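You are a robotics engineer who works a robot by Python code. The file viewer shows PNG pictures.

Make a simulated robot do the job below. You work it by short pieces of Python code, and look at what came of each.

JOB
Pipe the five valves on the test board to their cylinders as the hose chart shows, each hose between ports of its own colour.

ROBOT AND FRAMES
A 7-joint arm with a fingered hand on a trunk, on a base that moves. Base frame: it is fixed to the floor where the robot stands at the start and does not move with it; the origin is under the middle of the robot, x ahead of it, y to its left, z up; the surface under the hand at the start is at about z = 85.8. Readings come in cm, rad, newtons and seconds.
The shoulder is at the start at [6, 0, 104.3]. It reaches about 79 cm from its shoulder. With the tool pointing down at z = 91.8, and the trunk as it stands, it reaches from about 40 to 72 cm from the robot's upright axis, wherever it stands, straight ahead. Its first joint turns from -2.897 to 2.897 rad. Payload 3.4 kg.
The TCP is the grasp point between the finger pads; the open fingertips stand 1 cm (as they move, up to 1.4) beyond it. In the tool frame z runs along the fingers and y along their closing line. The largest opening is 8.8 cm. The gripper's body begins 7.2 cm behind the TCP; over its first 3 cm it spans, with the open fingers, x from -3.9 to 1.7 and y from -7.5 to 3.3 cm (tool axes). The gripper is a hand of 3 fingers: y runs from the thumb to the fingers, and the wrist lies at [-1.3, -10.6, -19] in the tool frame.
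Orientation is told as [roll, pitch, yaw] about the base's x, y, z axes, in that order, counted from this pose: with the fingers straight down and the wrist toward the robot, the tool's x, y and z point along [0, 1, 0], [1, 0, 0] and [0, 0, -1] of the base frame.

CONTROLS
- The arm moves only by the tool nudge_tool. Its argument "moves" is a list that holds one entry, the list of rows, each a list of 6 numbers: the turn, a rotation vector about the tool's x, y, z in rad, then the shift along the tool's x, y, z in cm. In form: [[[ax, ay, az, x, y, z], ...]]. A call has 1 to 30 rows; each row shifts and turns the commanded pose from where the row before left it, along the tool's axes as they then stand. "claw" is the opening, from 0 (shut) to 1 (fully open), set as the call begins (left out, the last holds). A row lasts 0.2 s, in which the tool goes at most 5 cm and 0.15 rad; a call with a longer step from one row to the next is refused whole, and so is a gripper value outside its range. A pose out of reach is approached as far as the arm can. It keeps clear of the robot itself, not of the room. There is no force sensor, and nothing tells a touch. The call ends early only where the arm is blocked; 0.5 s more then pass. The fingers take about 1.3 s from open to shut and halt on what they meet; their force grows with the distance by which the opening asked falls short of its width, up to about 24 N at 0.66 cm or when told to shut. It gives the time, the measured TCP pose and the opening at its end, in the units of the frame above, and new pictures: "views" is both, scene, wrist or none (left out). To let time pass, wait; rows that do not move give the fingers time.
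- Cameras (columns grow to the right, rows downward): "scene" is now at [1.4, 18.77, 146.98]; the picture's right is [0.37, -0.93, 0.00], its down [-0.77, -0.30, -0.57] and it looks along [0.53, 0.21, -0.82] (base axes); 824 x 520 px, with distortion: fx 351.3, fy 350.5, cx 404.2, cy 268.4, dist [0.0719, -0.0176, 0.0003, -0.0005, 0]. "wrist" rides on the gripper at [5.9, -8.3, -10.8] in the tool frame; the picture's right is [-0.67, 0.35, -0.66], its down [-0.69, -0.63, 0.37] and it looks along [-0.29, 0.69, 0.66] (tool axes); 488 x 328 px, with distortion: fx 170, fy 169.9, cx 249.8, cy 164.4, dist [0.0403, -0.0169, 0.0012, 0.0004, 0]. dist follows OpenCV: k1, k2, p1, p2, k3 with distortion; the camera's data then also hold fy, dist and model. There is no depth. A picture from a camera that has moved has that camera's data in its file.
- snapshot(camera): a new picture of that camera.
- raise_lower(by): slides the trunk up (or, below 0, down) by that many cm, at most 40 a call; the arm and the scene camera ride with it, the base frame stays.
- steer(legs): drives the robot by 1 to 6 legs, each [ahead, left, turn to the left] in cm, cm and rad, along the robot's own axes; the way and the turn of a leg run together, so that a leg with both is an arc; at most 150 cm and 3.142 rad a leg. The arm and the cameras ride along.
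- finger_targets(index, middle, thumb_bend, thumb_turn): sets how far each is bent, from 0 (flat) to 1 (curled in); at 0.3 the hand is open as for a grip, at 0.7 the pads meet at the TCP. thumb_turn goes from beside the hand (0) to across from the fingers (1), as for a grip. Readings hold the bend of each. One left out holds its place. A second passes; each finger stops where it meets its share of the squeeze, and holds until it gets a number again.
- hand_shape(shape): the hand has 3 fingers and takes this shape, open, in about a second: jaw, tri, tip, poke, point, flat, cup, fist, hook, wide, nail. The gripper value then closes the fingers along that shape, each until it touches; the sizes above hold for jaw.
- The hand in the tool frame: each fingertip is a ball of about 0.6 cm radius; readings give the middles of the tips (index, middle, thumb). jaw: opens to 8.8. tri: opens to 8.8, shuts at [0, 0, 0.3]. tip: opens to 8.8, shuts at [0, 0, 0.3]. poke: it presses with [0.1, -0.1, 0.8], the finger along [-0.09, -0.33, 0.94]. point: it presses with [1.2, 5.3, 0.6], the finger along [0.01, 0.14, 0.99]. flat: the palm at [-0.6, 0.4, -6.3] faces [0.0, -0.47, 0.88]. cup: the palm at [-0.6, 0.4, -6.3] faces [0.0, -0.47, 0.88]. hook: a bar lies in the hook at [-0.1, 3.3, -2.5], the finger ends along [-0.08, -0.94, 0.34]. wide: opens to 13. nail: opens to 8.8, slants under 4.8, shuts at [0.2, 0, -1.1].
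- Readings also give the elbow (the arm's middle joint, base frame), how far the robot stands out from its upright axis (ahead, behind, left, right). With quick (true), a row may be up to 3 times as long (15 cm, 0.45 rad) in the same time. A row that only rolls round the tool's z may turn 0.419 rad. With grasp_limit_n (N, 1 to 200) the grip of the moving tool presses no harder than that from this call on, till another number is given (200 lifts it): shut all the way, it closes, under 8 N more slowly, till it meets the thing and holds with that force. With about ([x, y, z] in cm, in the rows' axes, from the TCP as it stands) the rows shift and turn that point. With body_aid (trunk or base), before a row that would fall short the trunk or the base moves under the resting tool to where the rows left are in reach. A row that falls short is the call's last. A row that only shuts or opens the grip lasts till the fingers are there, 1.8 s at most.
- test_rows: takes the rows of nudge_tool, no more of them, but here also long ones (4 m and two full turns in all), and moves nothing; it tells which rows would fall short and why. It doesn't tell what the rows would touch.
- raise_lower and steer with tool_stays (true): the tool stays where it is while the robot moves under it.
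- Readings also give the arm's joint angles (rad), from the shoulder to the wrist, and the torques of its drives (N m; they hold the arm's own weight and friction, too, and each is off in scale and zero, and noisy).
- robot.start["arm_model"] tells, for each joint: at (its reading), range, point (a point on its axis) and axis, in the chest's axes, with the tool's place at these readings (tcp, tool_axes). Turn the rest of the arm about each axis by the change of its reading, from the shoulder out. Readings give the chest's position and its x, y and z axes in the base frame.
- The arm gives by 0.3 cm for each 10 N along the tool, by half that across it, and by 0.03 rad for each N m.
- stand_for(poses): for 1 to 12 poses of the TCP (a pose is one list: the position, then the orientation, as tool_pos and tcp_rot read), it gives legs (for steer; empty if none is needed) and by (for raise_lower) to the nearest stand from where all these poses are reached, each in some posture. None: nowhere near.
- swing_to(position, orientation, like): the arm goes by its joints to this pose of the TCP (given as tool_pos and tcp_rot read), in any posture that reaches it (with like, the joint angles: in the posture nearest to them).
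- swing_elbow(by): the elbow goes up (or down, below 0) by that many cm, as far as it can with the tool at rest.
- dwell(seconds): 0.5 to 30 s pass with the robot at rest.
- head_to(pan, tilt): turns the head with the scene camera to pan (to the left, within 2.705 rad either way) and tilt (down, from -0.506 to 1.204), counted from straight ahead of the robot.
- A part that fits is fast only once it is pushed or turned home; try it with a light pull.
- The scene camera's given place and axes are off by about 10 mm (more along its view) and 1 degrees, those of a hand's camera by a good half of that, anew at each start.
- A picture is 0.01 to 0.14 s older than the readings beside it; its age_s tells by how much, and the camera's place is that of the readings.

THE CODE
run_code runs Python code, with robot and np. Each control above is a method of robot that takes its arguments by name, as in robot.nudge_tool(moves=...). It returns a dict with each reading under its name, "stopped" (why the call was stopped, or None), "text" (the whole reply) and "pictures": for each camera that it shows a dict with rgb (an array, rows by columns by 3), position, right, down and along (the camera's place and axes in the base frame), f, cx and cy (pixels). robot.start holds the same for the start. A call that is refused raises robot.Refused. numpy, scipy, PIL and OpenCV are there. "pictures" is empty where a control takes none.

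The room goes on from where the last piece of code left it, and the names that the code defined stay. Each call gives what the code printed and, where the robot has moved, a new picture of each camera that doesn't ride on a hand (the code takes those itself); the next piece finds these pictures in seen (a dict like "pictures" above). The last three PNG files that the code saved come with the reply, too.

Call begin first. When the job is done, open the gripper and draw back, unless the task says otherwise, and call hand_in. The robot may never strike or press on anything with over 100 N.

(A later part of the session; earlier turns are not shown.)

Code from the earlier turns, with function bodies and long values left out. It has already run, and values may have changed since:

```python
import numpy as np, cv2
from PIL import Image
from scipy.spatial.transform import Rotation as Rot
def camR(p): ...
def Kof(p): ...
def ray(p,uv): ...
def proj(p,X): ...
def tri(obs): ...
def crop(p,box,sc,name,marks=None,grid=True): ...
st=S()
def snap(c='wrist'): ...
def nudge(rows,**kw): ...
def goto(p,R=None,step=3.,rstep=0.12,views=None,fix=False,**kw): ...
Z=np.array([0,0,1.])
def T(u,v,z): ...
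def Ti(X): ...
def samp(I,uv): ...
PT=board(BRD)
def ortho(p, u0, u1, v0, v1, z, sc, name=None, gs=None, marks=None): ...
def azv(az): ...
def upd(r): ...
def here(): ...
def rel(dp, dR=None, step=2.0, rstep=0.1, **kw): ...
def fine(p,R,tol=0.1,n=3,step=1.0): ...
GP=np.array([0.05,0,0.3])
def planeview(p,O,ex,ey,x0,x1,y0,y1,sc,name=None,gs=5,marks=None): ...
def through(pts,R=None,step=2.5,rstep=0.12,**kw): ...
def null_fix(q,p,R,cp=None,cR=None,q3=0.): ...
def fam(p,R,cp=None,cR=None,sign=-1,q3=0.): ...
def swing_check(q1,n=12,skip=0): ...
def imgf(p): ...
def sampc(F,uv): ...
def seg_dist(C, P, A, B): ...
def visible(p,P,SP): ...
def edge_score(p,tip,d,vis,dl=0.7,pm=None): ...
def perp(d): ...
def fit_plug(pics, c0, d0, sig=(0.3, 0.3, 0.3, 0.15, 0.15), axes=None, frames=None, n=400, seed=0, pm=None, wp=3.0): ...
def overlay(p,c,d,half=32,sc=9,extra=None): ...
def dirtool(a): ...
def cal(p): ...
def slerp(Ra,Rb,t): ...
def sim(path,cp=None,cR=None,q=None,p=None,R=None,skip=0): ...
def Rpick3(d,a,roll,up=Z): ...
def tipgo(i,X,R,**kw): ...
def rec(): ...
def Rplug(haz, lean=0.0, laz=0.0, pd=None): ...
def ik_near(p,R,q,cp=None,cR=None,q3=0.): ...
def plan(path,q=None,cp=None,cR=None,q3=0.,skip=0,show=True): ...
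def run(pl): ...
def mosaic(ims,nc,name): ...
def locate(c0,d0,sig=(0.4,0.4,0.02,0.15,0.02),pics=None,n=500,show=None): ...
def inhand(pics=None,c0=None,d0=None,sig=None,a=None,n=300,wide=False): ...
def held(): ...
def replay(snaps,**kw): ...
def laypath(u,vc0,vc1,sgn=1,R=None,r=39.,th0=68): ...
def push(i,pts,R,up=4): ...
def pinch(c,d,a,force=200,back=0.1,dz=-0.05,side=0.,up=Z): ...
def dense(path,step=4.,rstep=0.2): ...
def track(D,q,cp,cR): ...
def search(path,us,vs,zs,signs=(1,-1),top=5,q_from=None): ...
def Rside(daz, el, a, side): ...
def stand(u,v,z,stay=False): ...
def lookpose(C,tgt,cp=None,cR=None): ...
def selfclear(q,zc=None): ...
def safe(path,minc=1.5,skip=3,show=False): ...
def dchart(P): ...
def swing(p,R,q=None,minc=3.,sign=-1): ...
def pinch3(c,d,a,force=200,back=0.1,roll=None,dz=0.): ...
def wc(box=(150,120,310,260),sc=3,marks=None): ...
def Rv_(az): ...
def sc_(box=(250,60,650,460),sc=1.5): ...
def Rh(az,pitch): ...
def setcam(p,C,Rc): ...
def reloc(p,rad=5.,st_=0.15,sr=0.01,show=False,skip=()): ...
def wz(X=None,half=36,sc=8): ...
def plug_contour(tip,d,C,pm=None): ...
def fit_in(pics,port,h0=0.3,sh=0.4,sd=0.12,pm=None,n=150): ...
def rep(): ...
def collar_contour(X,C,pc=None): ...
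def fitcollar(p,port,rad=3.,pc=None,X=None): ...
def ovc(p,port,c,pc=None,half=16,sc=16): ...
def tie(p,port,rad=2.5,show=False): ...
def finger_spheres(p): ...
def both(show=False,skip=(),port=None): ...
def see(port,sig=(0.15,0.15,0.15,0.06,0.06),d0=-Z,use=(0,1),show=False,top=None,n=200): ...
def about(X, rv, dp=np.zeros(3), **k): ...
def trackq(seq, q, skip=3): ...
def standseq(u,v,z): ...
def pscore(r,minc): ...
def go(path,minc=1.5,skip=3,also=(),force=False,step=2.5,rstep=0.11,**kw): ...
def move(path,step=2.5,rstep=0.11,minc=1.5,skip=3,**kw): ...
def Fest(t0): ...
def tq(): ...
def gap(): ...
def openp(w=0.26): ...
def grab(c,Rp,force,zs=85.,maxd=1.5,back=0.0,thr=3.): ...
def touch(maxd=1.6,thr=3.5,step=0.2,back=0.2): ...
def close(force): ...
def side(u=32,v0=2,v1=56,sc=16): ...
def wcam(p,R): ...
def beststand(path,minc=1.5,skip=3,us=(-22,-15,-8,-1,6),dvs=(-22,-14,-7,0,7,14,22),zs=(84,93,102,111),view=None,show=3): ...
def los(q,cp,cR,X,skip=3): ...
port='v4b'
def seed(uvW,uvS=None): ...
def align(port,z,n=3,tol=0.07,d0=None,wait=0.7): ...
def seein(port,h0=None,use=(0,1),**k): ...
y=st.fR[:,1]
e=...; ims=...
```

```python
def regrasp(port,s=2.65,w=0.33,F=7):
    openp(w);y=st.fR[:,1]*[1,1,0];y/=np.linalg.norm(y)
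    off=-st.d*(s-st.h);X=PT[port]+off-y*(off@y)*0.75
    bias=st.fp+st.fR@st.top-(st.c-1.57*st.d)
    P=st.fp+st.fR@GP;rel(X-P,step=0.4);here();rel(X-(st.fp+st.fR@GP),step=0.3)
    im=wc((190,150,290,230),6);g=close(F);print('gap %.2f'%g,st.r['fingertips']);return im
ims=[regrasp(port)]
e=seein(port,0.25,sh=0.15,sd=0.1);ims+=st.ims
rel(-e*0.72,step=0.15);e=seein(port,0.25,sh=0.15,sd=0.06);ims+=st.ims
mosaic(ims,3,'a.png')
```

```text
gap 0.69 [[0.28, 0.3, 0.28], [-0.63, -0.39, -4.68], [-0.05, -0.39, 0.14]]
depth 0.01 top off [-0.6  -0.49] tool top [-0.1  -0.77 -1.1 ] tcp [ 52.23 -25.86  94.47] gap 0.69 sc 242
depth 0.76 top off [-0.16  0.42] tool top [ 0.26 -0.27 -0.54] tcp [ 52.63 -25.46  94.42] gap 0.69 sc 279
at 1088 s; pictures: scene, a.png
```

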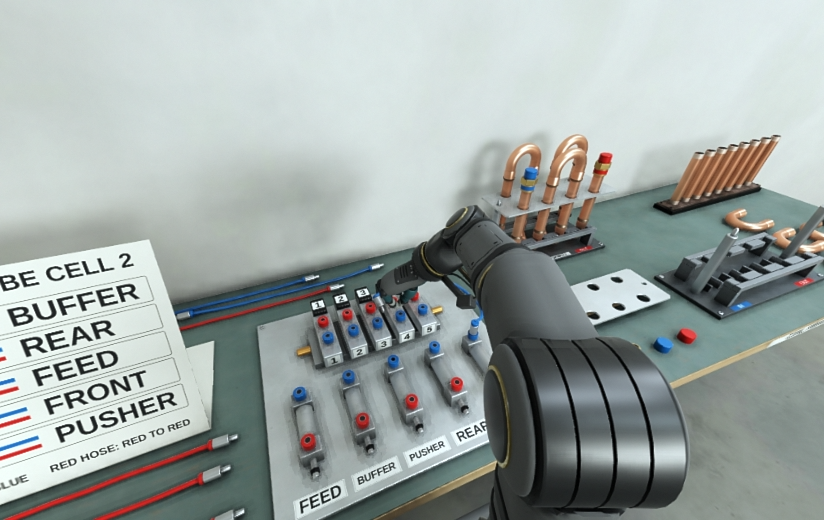

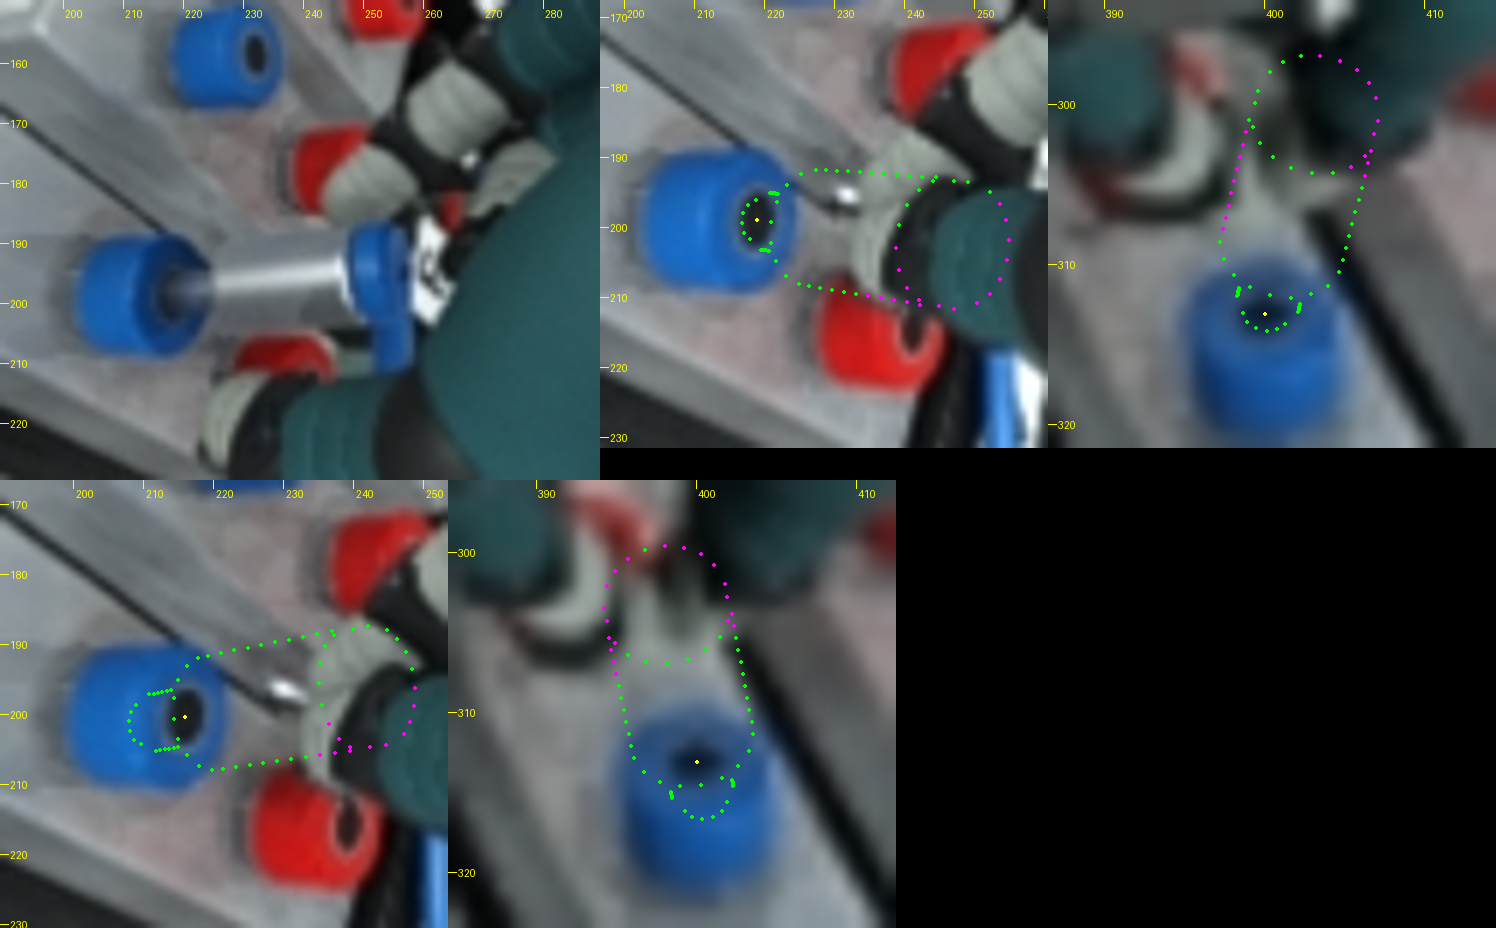

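```python
def toolpose():
    dR=camR(st.W)@camR(st.wp).T;st.tp=st.W['position']+dR@(st.fp-st.wp['position']);st.tR=dR@st.fR;return st.tp,st.tR
toolpose();print('bias in tool frame',(st.fR.T@(st.tp-st.fp)).round(2))
rel(Z*8,step=1.5);openp(0.2);W,S=both(True);toolpose();print('bias',(st.fR.T@(st.tp-st.fp)).round(2))
mosaic([crop(W,(100,100,340,328),4,None),crop(S,(350,240,500,380),6,None)],2,'a.png')
```

```text
bias in tool frame [ 0.06 -0.12  0.04]
reloc ['c1b', 'c2b', 'c3b', 'c4b', 'v2b', 'v3b', 'v4b', 'v5b', 'v2r', 'v3r', 'v4r', 'v5r'] dt [ 0.01 -0.08 -0.  ] dr [-0.01  -0.003  0.019] res 0.37
reloc ['c1b', 'c2b', 'c3b', 'c4b', 'c1r', 'c2r', 'c3r', 'c4r', 'v1b', 'v2b', 'v3b', 'v4b', 'v5b', 'v1r', 'v2r', 'v3r', 'v4r'] dt [ 0.05 -0.03  0.03] dr [-0.  0.  0.] res 0.41
bias [0.12 0.02 0.  ]
at 1091 s; pictures: scene, a.png
```

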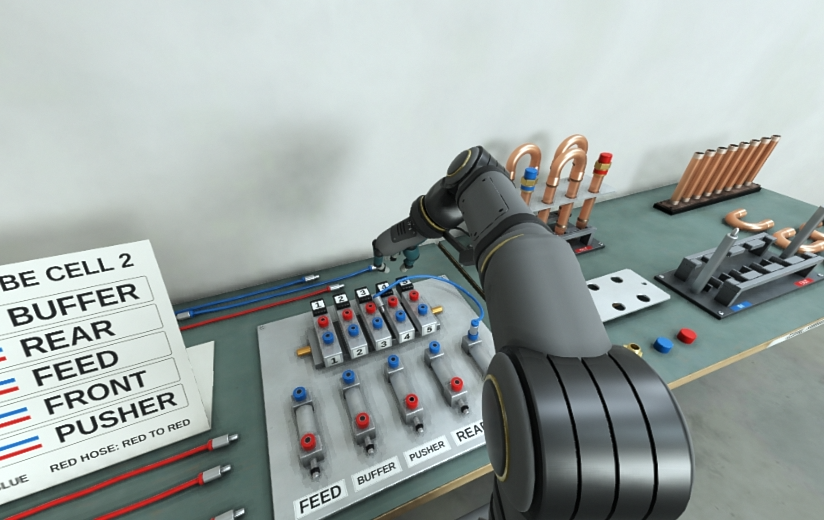

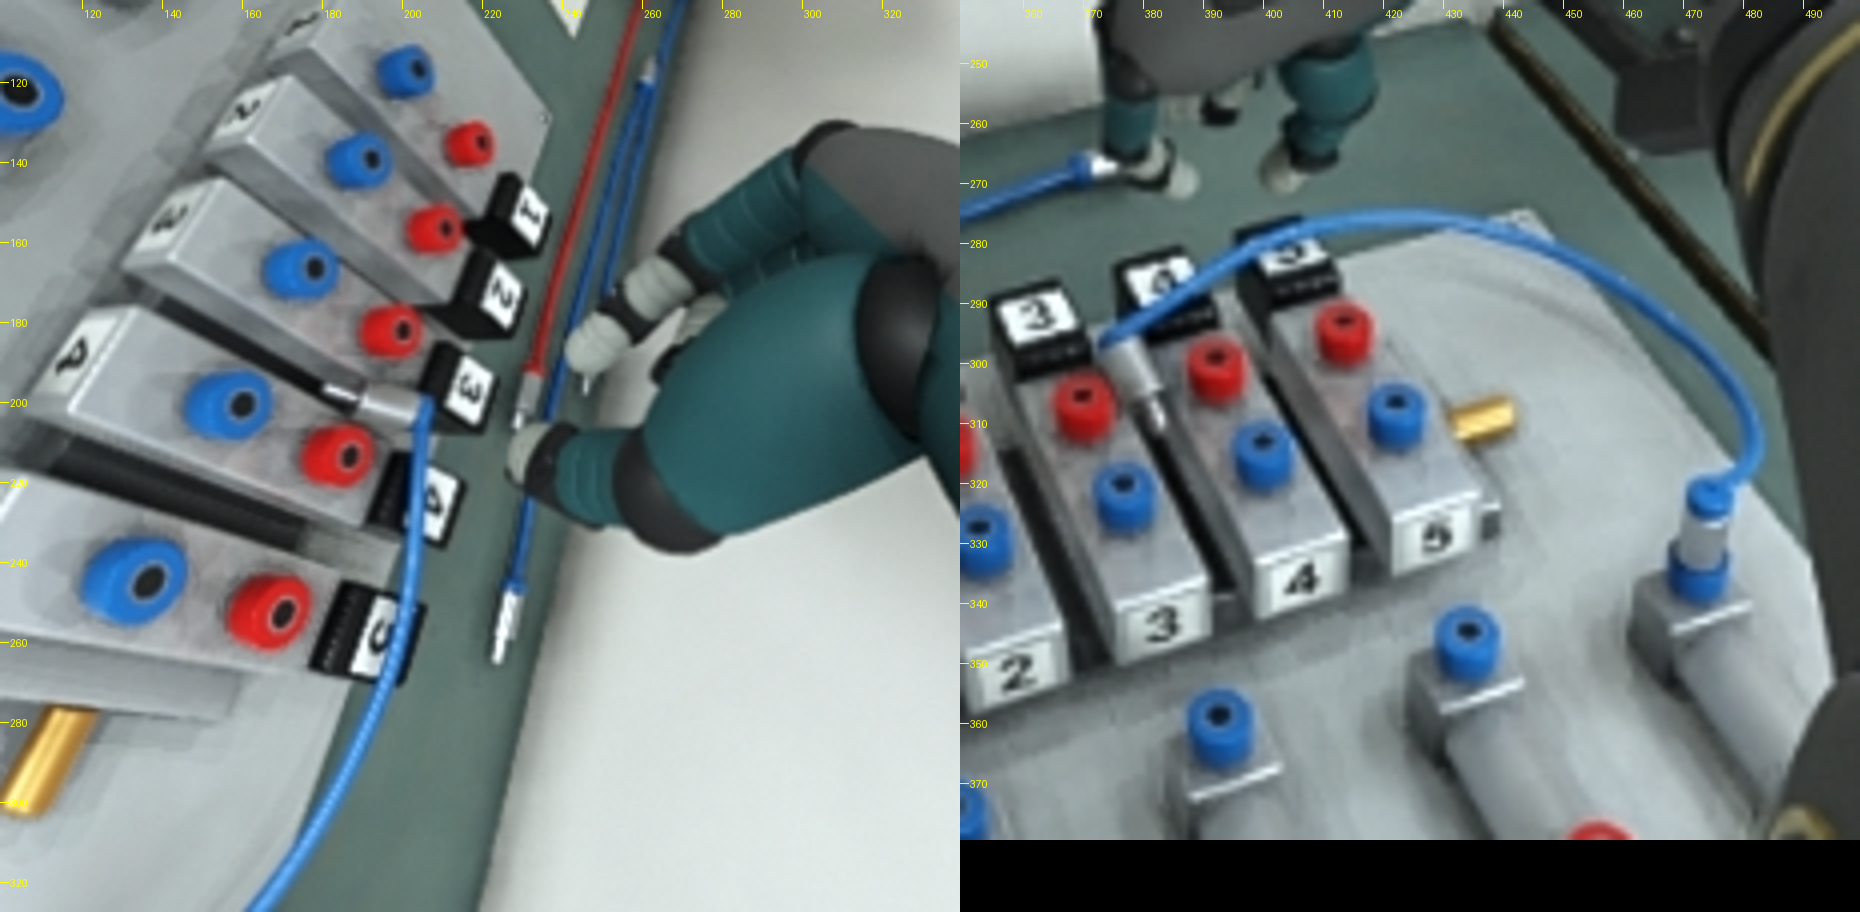

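```python
from scipy.interpolate import splprep,splev
def spl(uv,n=200):
    uv=np.array(uv,float);k=min(3,len(uv)-1);tck,_=splprep(uv.T,s=0,k=k);return np.array(splev(np.linspace(0,1,n),tck)).T
def rays(p,uv):
    n=cv2.undistortPointsIter(np.array(uv,float)[:,None],Kof(p),np.array(p['dist'],float),None,None,(3,50,1e-9))[:,0]
    d=np.c_[n,np.ones(len(n))]@camR(p).T;return np.array(p['position'],float),d/np.linalg.norm(d,axis=1)[:,None]
def curve3(pa,ua,pb,ub,n=10):
    A=spl(ua,n);B=spl(ub,400);oa,da=rays(pa,A);ob,db=rays(pb,B);out=[]
    for d in da:
        nn=np.cross(d,ob-oa);nn/=np.linalg.norm(nn);j=np.abs(db@nn).argmin();M=np.c_[d,-db[j]];t=np.linalg.lstsq(M,ob-oa,rcond=None)[0]
        out.append(np.r_[(oa+t[0]*d+ob+t[1]*db[j])/2,np.linalg.norm(oa+t[0]*d-ob-t[1]*db[j])])
    return np.array(out)
def refine(p,uv,col,r=4):
    # centre hand-picked points across the hose by its colour
    uv=np.array(uv,float);f=p['rgb'].astype(np.float32);ch=(f[...,2]-f[...,0]) if col=='b' else (f[...,0]-f[...,1]);t=np.gradient(uv,axis=0);t/=np.linalg.norm(t,axis=1)[:,None];o=[]
    for a,b in zip(uv,t):
        n=np.array([-b[1],b[0]]);g=np.linspace(-r,r,41);w=samp(ch,a+g[:,None]*n);w=np.clip(w-0.45*w.max(),0,None);o.append(a+n*(w@g)/max(w.sum(),1e-6))
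    return np.array(o)
uW=refine(W,[(205.8,200.5),(204.3,210),(203.3,222),(202.5,240),(200,255),(196,270)],'b',5);uS=refine(S,[(373.5,296),(380,291),(388,285.5),(398,280),(410,276.5),(425,275.5)],'b',3)
C3=curve3(W,uW,S,uS,12);print(np.c_[Ti(C3[:,:3]),C3[:,3]].round(2));print(tri([(W,(206,199)),(S,(373.5,296))]))
```

```text
[[ 58.29 -23.44  92.34   0.  ]
 [ 59.32 -24.02  91.49   0.  ]
 [ 48.67 -28.04 102.84   0.  ]
 [ 49.53 -28.2  102.13   0.  ]
 [ 60.45 -26.49  91.43   0.  ]
 [ 60.73 -27.3   91.51   0.  ]
 [ 60.93 -28.1   91.64   0.  ]
 [ 55.89 -29.23  96.67   0.  ]
 [ 59.86 -29.69  93.1    0.01]
 [ 61.51 -30.4   91.66   0.05]
 [ 63.65 -31.22  89.74   0.04]
 [ 69.62 -32.47  84.2    0.  ]]
(array([62.471, -9.728, 91.559]), [array([0.3, 0.1]), array([0.1, 0.2])])
at 1091 s; pictures: none, as the robot has not moved
```

```python
W1=W
move([(T(59,-30,99),Rv_(100))],step=1.5);W,S=both(True)
J,res=tri([(W1,(206,199)),(S,(373.5,296))]);print(Ti(J))
m=proj(W,J);mosaic([crop(W,(m[0]-40,m[1]-40,m[0]+110,m[1]+90),6,None,[m]),ortho(W,54,68,-36,-19,92.3,45)],2,'a.png')
```

```text
reloc ['v2b', 'v3b', 'v4b', 'v5b', 'v1r', 'v2r', 'v3r', 'v4r', 'v5r'] dt [-0.03 -0.16  0.06] dr [-0.001  0.     0.023] res 0.22
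reloc ['c1b', 'c2b', 'c3b', 'c4b', 'c1r', 'c2r', 'c3r', 'c4r', 'v1b', 'v2b', 'v3b', 'v4b', 'v5b', 'v1r', 'v2r', 'v3r', 'v4r'] dt [ 0.05 -0.03  0.02] dr [-0. -0. -0.] res 0.29
[ 58.905 -22.953  91.57 ]
at 1094 s; pictures: scene, a.png
```

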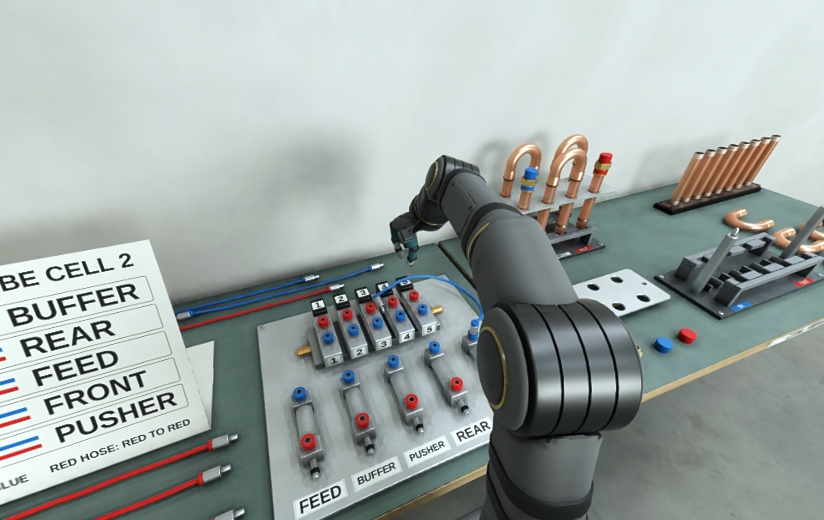

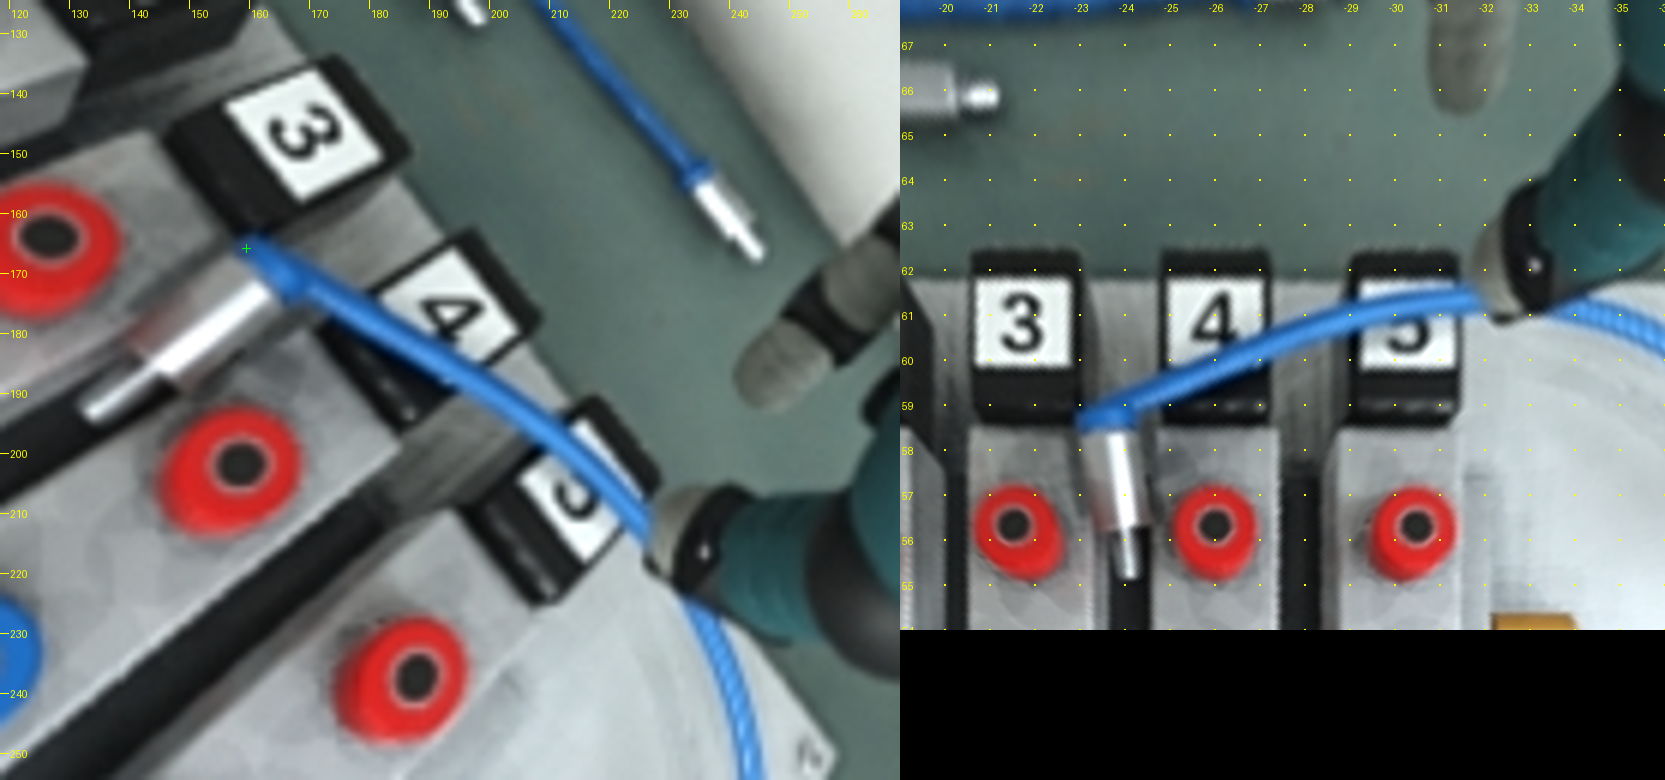

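```python
u2=refine(W,[(165,169.5),(172,174),(182,180),(194,187.5),(208,196.5),(222,208)],'b',6)
C3=curve3(W,u2,W1,uW,12);print(np.c_[Ti(C3[:,:3]),C3[:,3]].round(2))
C4=curve3(W,u2,S,uS,12);print(np.c_[Ti(C4[:,:3]),C4[:,3]].round(2))
X,res=tri([(W,(169,145)),(W1,(214.5,196)),(S,(362.5,291.5))]);print('label3',Ti(X),res)
```

```text
[[ 59.16 -23.55  91.51   0.01]
 [ 59.6  -24.08  91.25   0.  ]
 [ 59.88 -24.69  91.2    0.01]
 [ 60.11 -25.34  91.26   0.  ]
 [ 60.33 -26.    91.33   0.01]
 [ 60.59 -26.68  91.38   0.  ]
 [ 60.84 -27.37  91.44   0.  ]
 [ 61.09 -28.09  91.49   0.01]
 [ 61.3  -28.83  91.54   0.  ]
 [ 61.49 -29.6   91.57   0.  ]
 [ 61.66 -30.41  91.55   0.01]
 [ 61.8  -31.24  91.48   0.  ]]
[[ 59.19 -23.54  91.44   0.  ]
 [ 59.61 -24.08  91.22   0.01]
 [ 59.9  -24.69  91.18   0.  ]
 [ 60.12 -25.34  91.23   0.01]
 [ 60.33 -26.    91.33   0.  ]
 [ 60.6  -26.68  91.36   0.  ]
 [ 60.85 -27.37  91.42   0.  ]
 [ 61.11 -28.09  91.45   0.  ]
 [ 61.33 -28.84  91.49   0.  ]
 [ 61.55 -29.62  91.47   0.  ]
 [ 61.74 -30.44  91.43   0.01]
 [ 61.9  -31.29  91.33   0.  ]]
label3 [ 61.523 -21.362  90.924] [array([-0.4,  1.7]), array([2.4, 0.4]), array([-0.1,  1.2])]
at 1094 s; pictures: none, as the robot has not moved
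```

```python
def wpose(port=None):
    here();st.W=reloc(st.wp,skip=(port,) if port else ())
    if port: st.W=tie(st.W,port)
    return toolpose()
def vfine(X,R,pt=GP,tol=0.08,n=3,port=None):
    # bring the tool point pt to X using the wrist camera's fix on the ports
    for i in range(n):
        tp,tR=wpose(port);e=X-(tp+tR@pt);er=Rot.from_matrix(R@st.fR.T).as_rotvec()
        if np.linalg.norm(e)<tol: return e
        rel(e,er if np.linalg.norm(er)>0.03 else None,step=0.6)
    tp,tR=wpose(port);return X-(tp+tR@pt)
def airgrab(X,R,F=6,w=0.2):
    openp(w);goto(X+Z*3-R@GP,R,step=1.5);vfine(X+Z*1.5,R,n=2,tol=0.15);e=vfine(X,R);print('err',Ti(e).round(2))
    g=close(F);print('gap %.2f'%g,st.r['fingertips']);return g>1.2
ok=airgrab(T(61.15,-28.3,91.42),Rv_(100));ims=[wc((150,130,300,250),4)]
if ok:
    rel(Z*2,step=0.5);ims.append(wc((150,130,300,250),4));rel(Z*5,step=0.8);ims.append(wc((150,130,300,250),4));print(gap())
mosaic(ims,3,'a.png')
```

```text
err [ 0.05 -0.    0.07]
gap 1.60 [[0.19, 0.05, 0.22], [-0.67, -0.33, -4.38], [0.07, -1.55, 0.21]]
1.3
at 1106 s; pictures: scene, a.png
```

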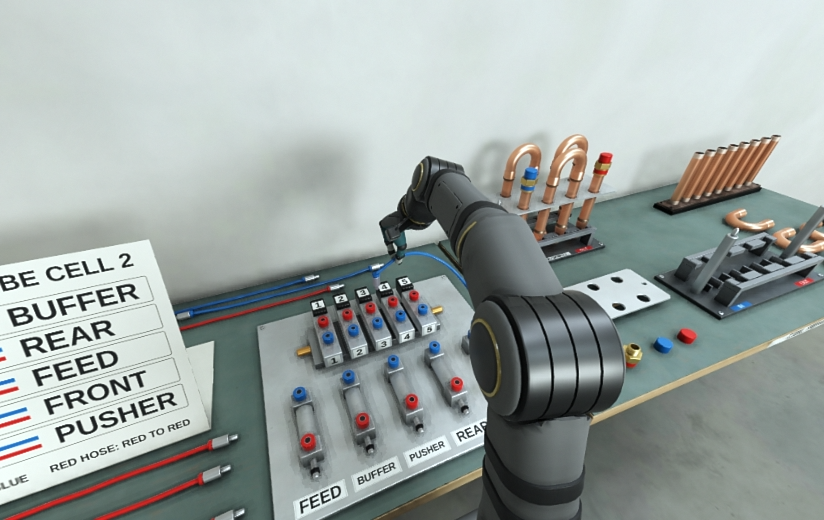

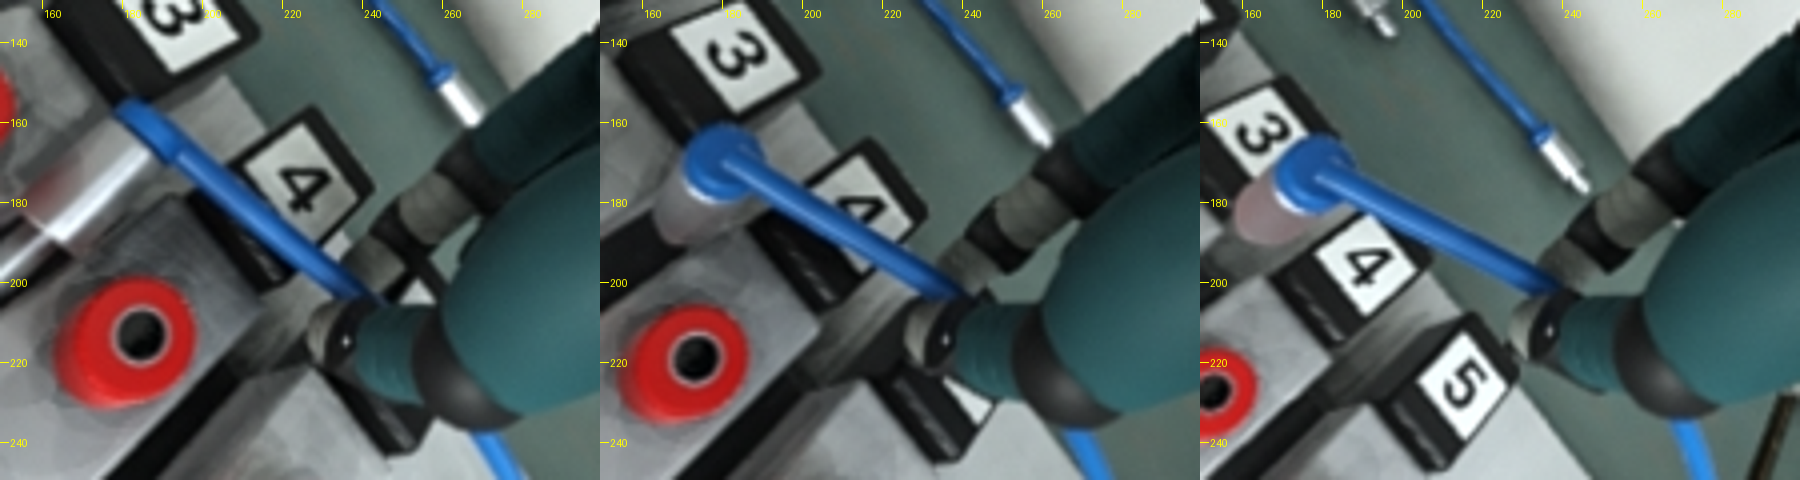

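```python
nudge([[0]*6],claw=0.0,grasp_limit_n=9)
move([(T(59,-28,102),Rh(130,8)),(PT[port]-azv(160)*4.3+Z*9.5,Rh(160,20))],step=0.8,rstep=0.06);upd(robot.dwell(seconds=1.));print(gap())
W,S=both(True)
mosaic([crop(W,(120,120,280,280),5,None),crop(S,(340,220,460,340),6.7,None)],2,'a.png')
```

```text
1.27
reloc ['c1b', 'c2b', 'c3b', 'v2b', 'v3b', 'v5b', 'v2r', 'v3r', 'v5r'] dt [ 0.04 -0.16 -0.02] dr [-0.009 -0.001  0.02 ] res 0.35
reloc ['c1b', 'c2b', 'c3b', 'c4b', 'c1r', 'c2r', 'c3r', 'c4r', 'v1b', 'v2b', 'v3b', 'v4b', 'v5b', 'v1r', 'v2r', 'v3r', 'v4r'] dt [ 0.04 -0.02  0.01] dr [-0. -0.  0.] res 0.38
at 1114 s; pictures: scene, a.png
```

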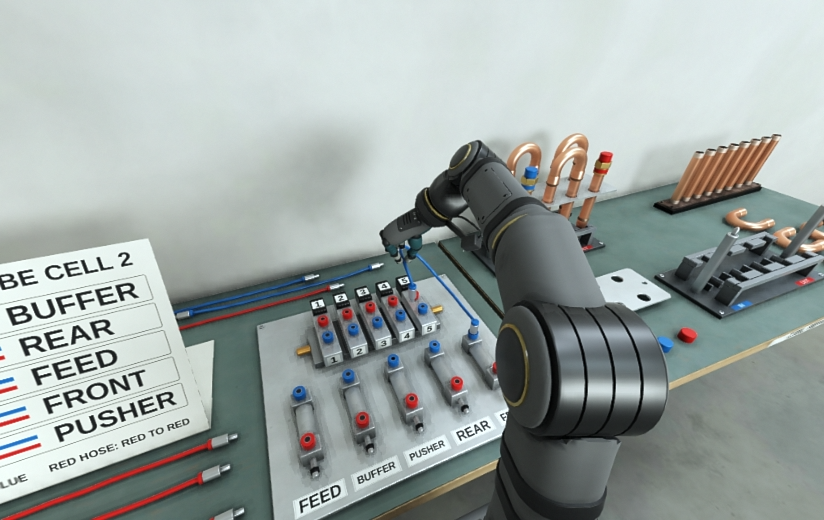

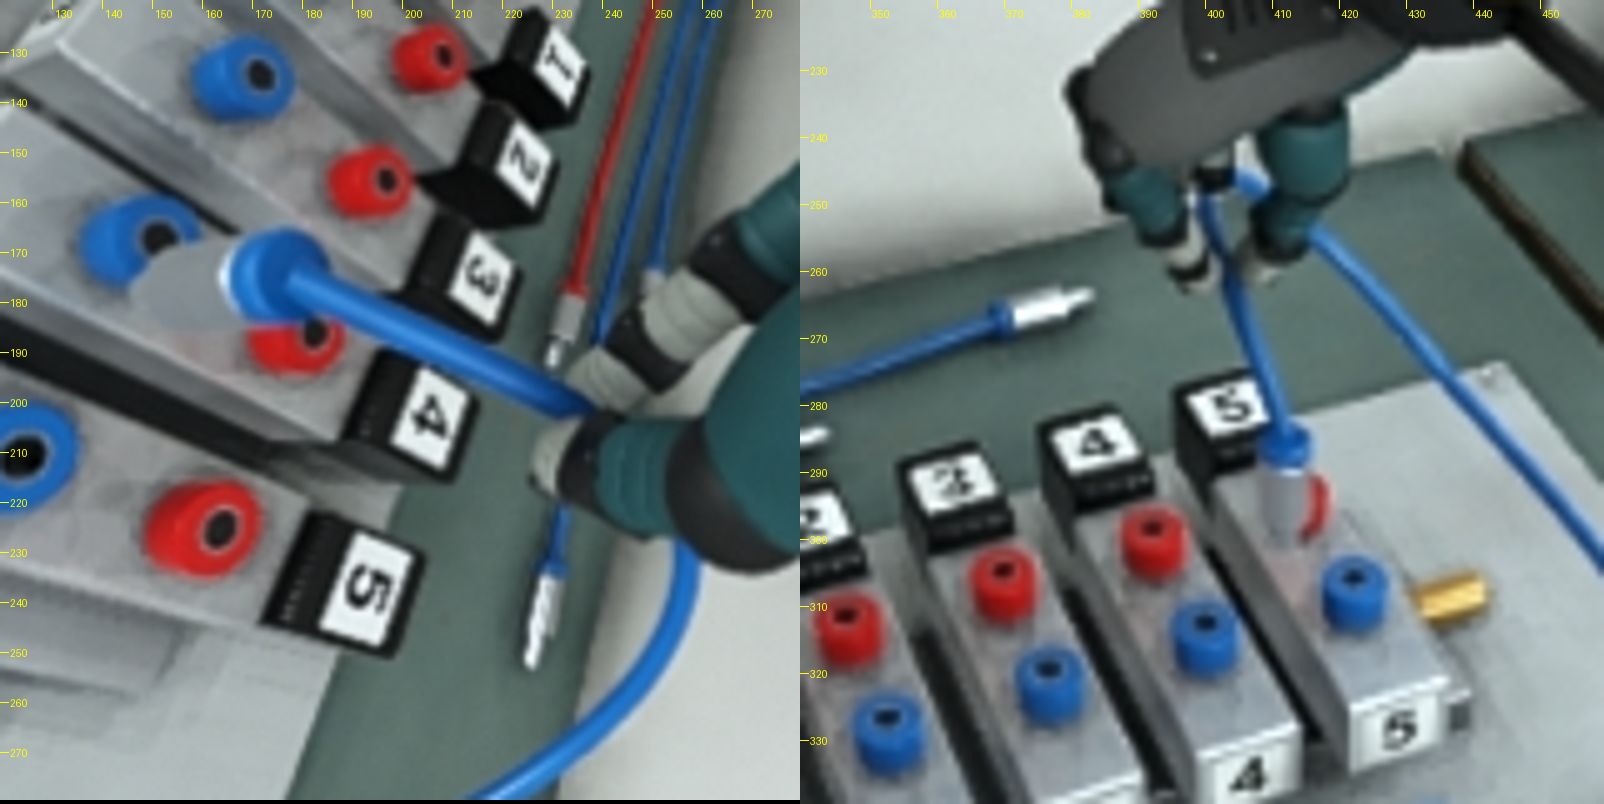

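```python
def see(port,sig=(0.15,0.15,0.15,0.015,0.015),d0=-Z,use=(0,1),show=False,top=None,n=200):
    W,S=both(show,skip=(port,),port=port);toolpose();top=st.tp+st.tR@st.top if top is None else top
    c,d,sc=fit_plug([[W,S][i] for i in use],top+d0*1.57,d0,sig,n=n,wp=1.);tip=c+2.3*d
    st.c,st.d=c,d;st.top=st.tR.T@(c-1.57*d-st.tp)
    print('tip-port',Ti(tip-PT[port]).round(2),'d',Ti(d).round(2),'sc %.1f'%sc,'tool top',st.top.round(2))
    st.ims=[overlay(W,c,d,32,7,[PT[port]]),overlay(S,c,d,14,16,[PT[port]])];return tip-PT[port]
def seed(uvW,uvS=None):
    W,S=st.W,st.S;toolpose()
    if uvS is not None: top,_=tri([(W,uvW),(S,uvS)]);print(_)
    else:
        o,d=ray(W,uvW);y=st.tR[:,1];top=o+d*((st.tp+0.0*y-o)@y)/(d@y)
    st.top=st.tR.T@(top-st.tp);print('tool top',st.top.round(2))
seed((176.5,174.5),(412,285))
e=see(port);ims=list(st.ims);rel(-e+Z*1.2,step=0.5);upd(robot.dwell(seconds=1.))
e=align(port,0.3);mosaic(ims+st.ims,4,'a.png')
```

```text
[array([ 0.5, -0. ]), array([0.1, 0.2])]
tool top [ 5.22 -1.79  0.87]
tip-port [-0.9  -2.03  2.91] d [-0.04 -0.01 -1.  ] sc 5.3 tool top [ 5.13 -1.69  0.95]
tip-port [-0.13 -0.03  1.22] d [-0.04 -0.02 -1.  ] sc 5.8 tool top [ 5.13 -1.71  0.89]
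tip-port [-0.04 -0.07  0.4 ] d [-0.04 -0.03 -1.  ] sc 5.9 tool top [ 5.14 -1.74  0.78]
tip-port [-0.    0.05  0.17] d [-0.03 -0.02 -1.  ] sc 6.0 tool top [ 5.16 -1.67  0.91]
at 1120 s; pictures: scene, a.png
```

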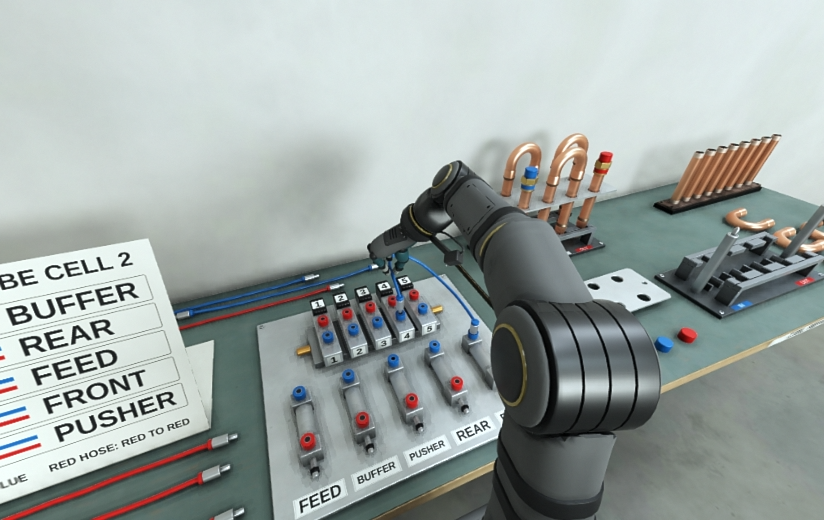

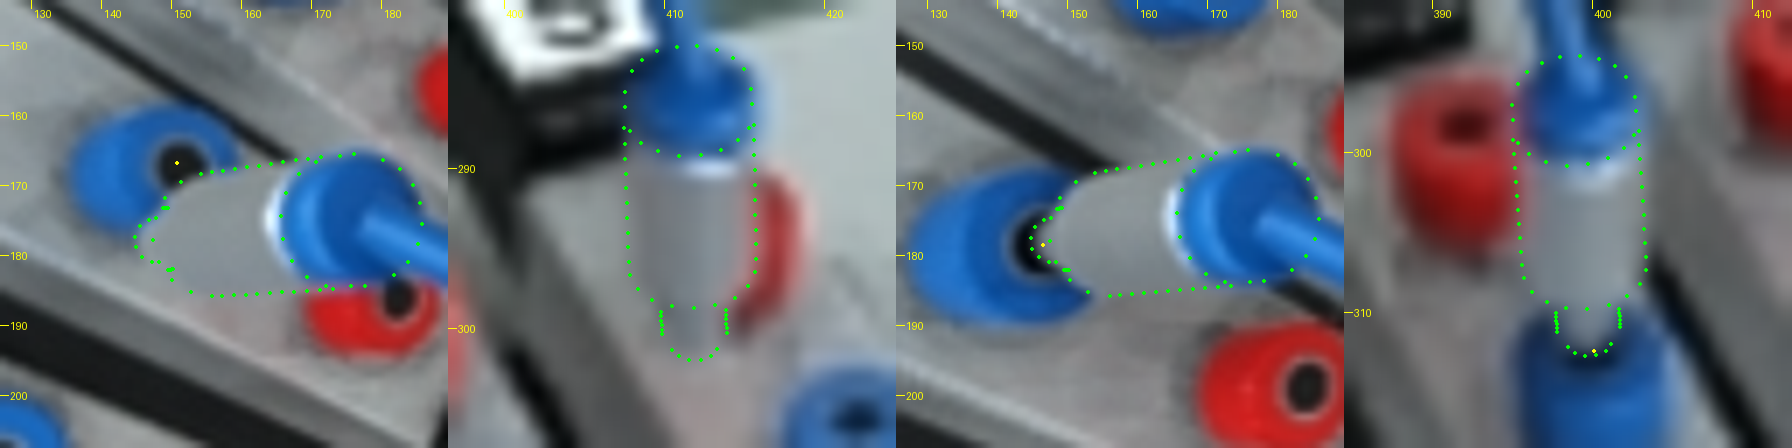

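```python
def seein(port,h0=None,use=(0,1),**k):
    W,S=both(skip=(port,),port=port);toolpose();h0=getattr(st,'h',0.3) if h0 is None else h0
    tip,d,h,sc=fit_in([[W,S][i] for i in use],port,h0,**k);st.h=h;st.d=d;top=tip-d*3.87;c=tip-2.3*d;st.c=c;st.top=st.tR.T@(top-st.tp);st.sc=sc;st.J=top
    print('depth %.2f'%h,'top off',Ti(top-PT[port])[:2].round(2),'tool top',st.top.round(2),'pinch-J',Ti(st.tp+st.tR@GP-top).round(2),'gap %.2f'%gap(),'sc %.0f'%sc)
    st.ims=[overlay(W,c,d,32,7,[PT[port]]),overlay(S,c,d,14,16,[PT[port]])]
    return (top-PT[port])*[1,1,0]
def clipn(v,m): n=np.linalg.norm(v);return v if n<m else v*m/n
def relax(port,el,e,dmax=15):
    # swing the pinch about the plug's top down to elevation el (deg)
    sc0=st.sc
    for i in range(6):
        r=st.tp+st.tR@GP-st.J;L=np.linalg.norm(r);e0=np.degrees(np.arcsin(r[2]/L))
        if e0<el+3: break
        e1=np.radians(max(el,e0-dmax));h=r*[1,1,0]/np.hypot(r[0],r[1]);r1=L*(np.cos(e1)*h+np.sin(e1)*Z)
        rel(r1-r-clipn(e,0.25)*0.8,step=0.3);e=seein(port,0.23,sh=0.12,sd=0.07)
        if st.sc<0.8*sc0 or np.linalg.norm(e)>0.7: print('STOP');break
    return e
ims=[]
rel(-e*[0.7,0.7,1]-Z*0.55,step=0.15);e=seein(port,0.2,sh=0.2,sd=0.05);ims+=st.ims
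if st.h>0.13:
    e=relax(port,-5,e,12);ims+=st.ims
mosaic(ims,4,'a.png')
```

```text
depth 0.06 top off [-0.11  0.04] tool top [ 5.15 -1.81  0.39] pinch-J [5.07 0.32 1.87] gap 1.27 sc 455
at 1121 s; pictures: scene, a.png
```

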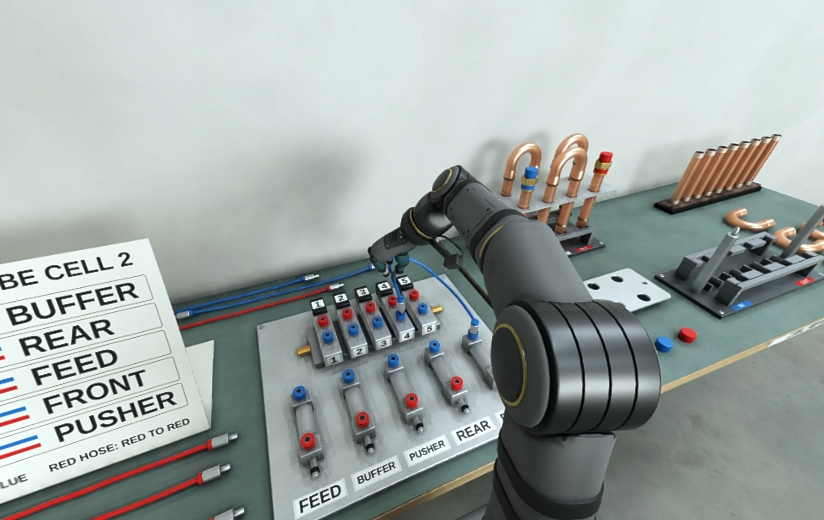

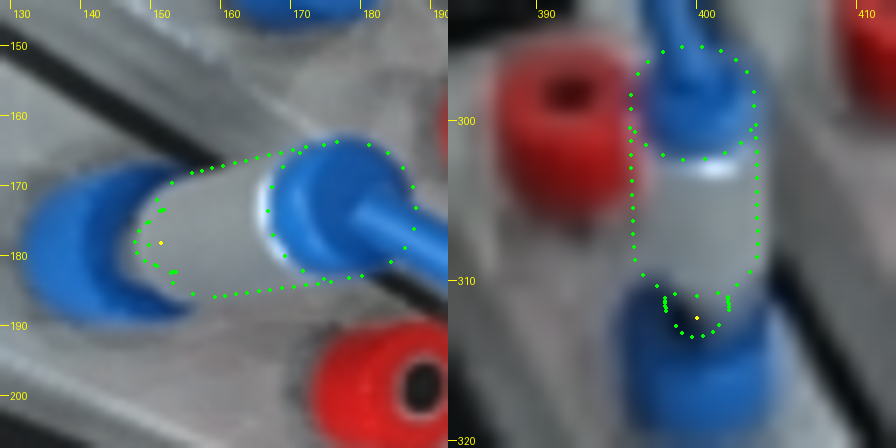

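```python
ims=[]
e=see(port,sig=(0.15,0.15,0.15,0.04,0.04));ims+=st.ims
rel(Z*0.55,step=0.2);upd(robot.dwell(seconds=0.8));e=see(port);ims+=st.ims
mosaic(ims,4,'a.png')
```

```text
tip-port [-0.18 -0.34  0.02] d [-0.01 -0.11 -0.99] sc 6.1 tool top [ 5.17 -1.77  0.35]
tip-port [ 0.03 -0.05  0.04] d [-0.02 -0.02 -1.  ] sc 5.8 tool top [ 5.15 -1.7   0.86]
at 1124 s; pictures: scene, a.png
```

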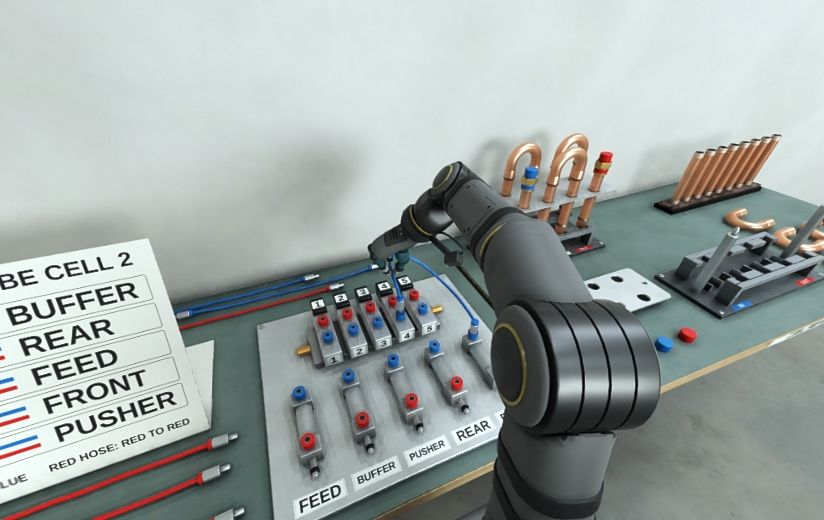

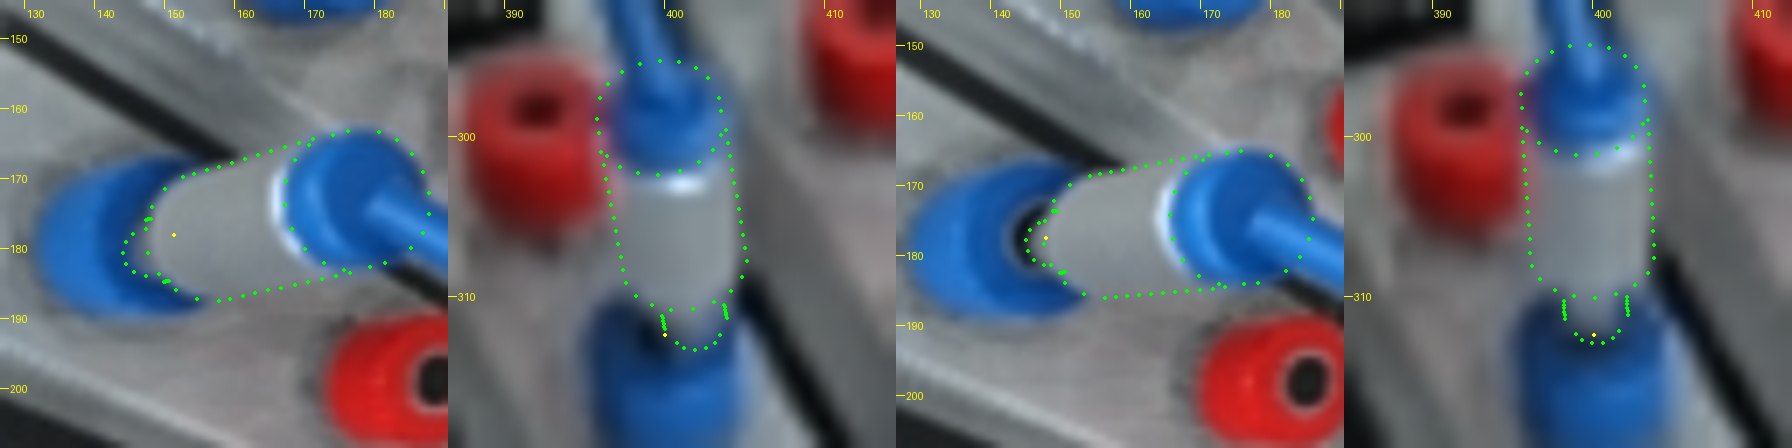

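```python
ims=[]
def peck(port,e,n=5,dz=0.13):
    for i in range(n):
        rel(-e*[0.5,0.5,0]-Z*dz,step=0.07);e=see(port,sig=(0.12,0.12,0.12,0.03,0.03));ims.extend(st.ims)
        if e[2]<-0.17 or np.linalg.norm(e[:2])>0.17: break
    return e
e=peck(port,e);mosaic(ims,4,'a.png')
```

```text
tip-port [ 0.01  0.03 -0.04] d [-0.02 -0.01 -1.  ] sc 5.8 tool top [ 5.14 -1.72  0.85]
tip-port [ 0.03  0.03 -0.34] d [-0.01 -0.06 -1.  ] sc 5.7 tool top [ 5.33 -1.53  0.95]
at 1126 s; pictures: scene, a.png
```

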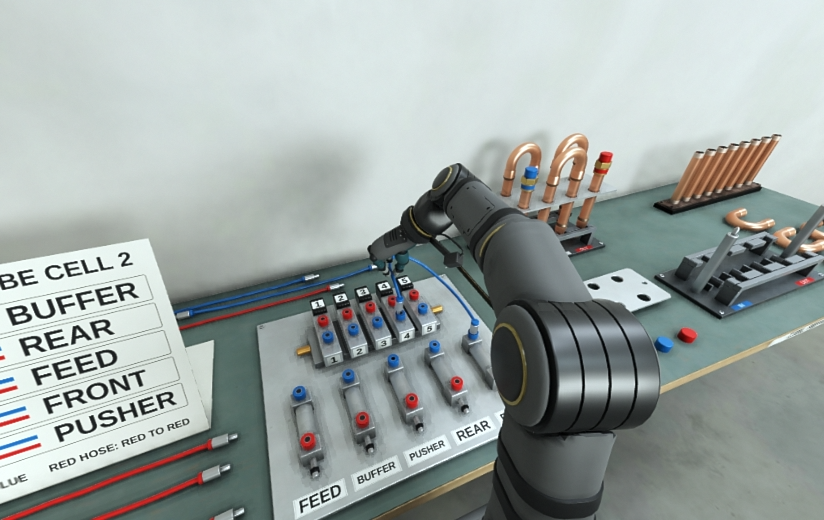

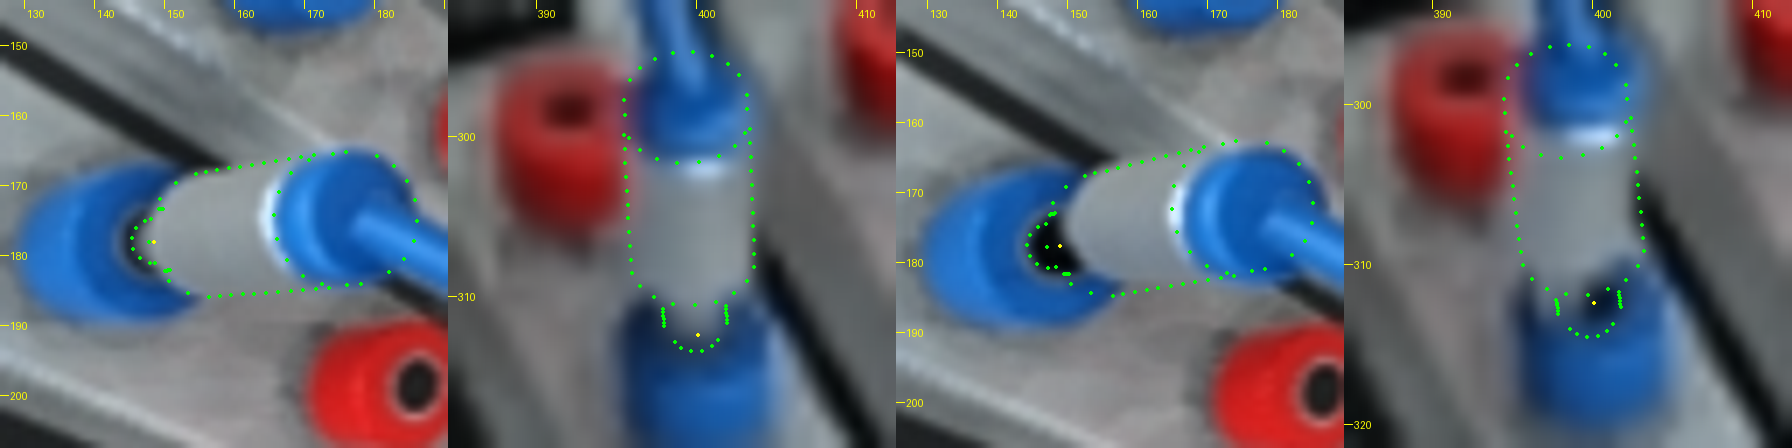

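```python
rel(Z*0.9,step=0.2)
fr=[]
for i in range(10):
    w=snap();fr.append((st.r['time_s'],w['rgb'].astype(np.float32).mean(2)))
    if i>=5: upd(robot.dwell(seconds=0.5))
ref=fr[-1][1]
def shift(a,b,box):
    x0,y0,x1,y1=box;M=np.eye(2,3,dtype=np.float32);_,M=cv2.findTransformECC(b[y0:y1,x0:x1].copy(),a[y0:y1,x0:x1].copy(),M,cv2.MOTION_TRANSLATION,(3,50,1e-5),None,1);return M[:,2]
for t,f_ in fr: print(t,shift(f_,ref,(143,166,160,188)).round(2),shift(f_,ref,(162,162,190,186)).round(2),shift(f_,ref,(180,140,215,165)).round(2))
mosaic([Image.fromarray(f_[150:200,120:200].astype(np.uint8)).resize((480,300),Image.BICUBIC) for t,f_ in fr[:8]],4,'a.png')
```

```text
1126.9 [-0.48 -0.13] [ 0.02 -0.03] [0.01 0.01]
1126.9 [0.19 0.1 ] [-0.01  0.03] [ 0.01 -0.02]
1126.9 [ 0.03 -0.13] [0.05 0.  ] [ 0.02 -0.  ]
1126.9 [ 0.03 -0.13] [0.06 0.03] [ 0.   -0.01]
1126.9 [ 0.03 -0.13] [0.07 0.  ] [ 0.02 -0.  ]
1126.9 [ 0.04 -0.13] [0.06 0.02] [0.03 0.  ]
1128.5 [0.02 0.05] [-0.01  0.  ] [-0. -0.]
1129.1 [-0.02  0.05] [-0.02 -0.02] [-0.01  0.01]
1129.6 [-0.06 -0.01] [-0.01 -0.02] [ 0.   -0.01]
1130.1 [-0. -0.] [-0. -0.] [0. 0.]
at 1131 s; pictures: scene, a.png
```

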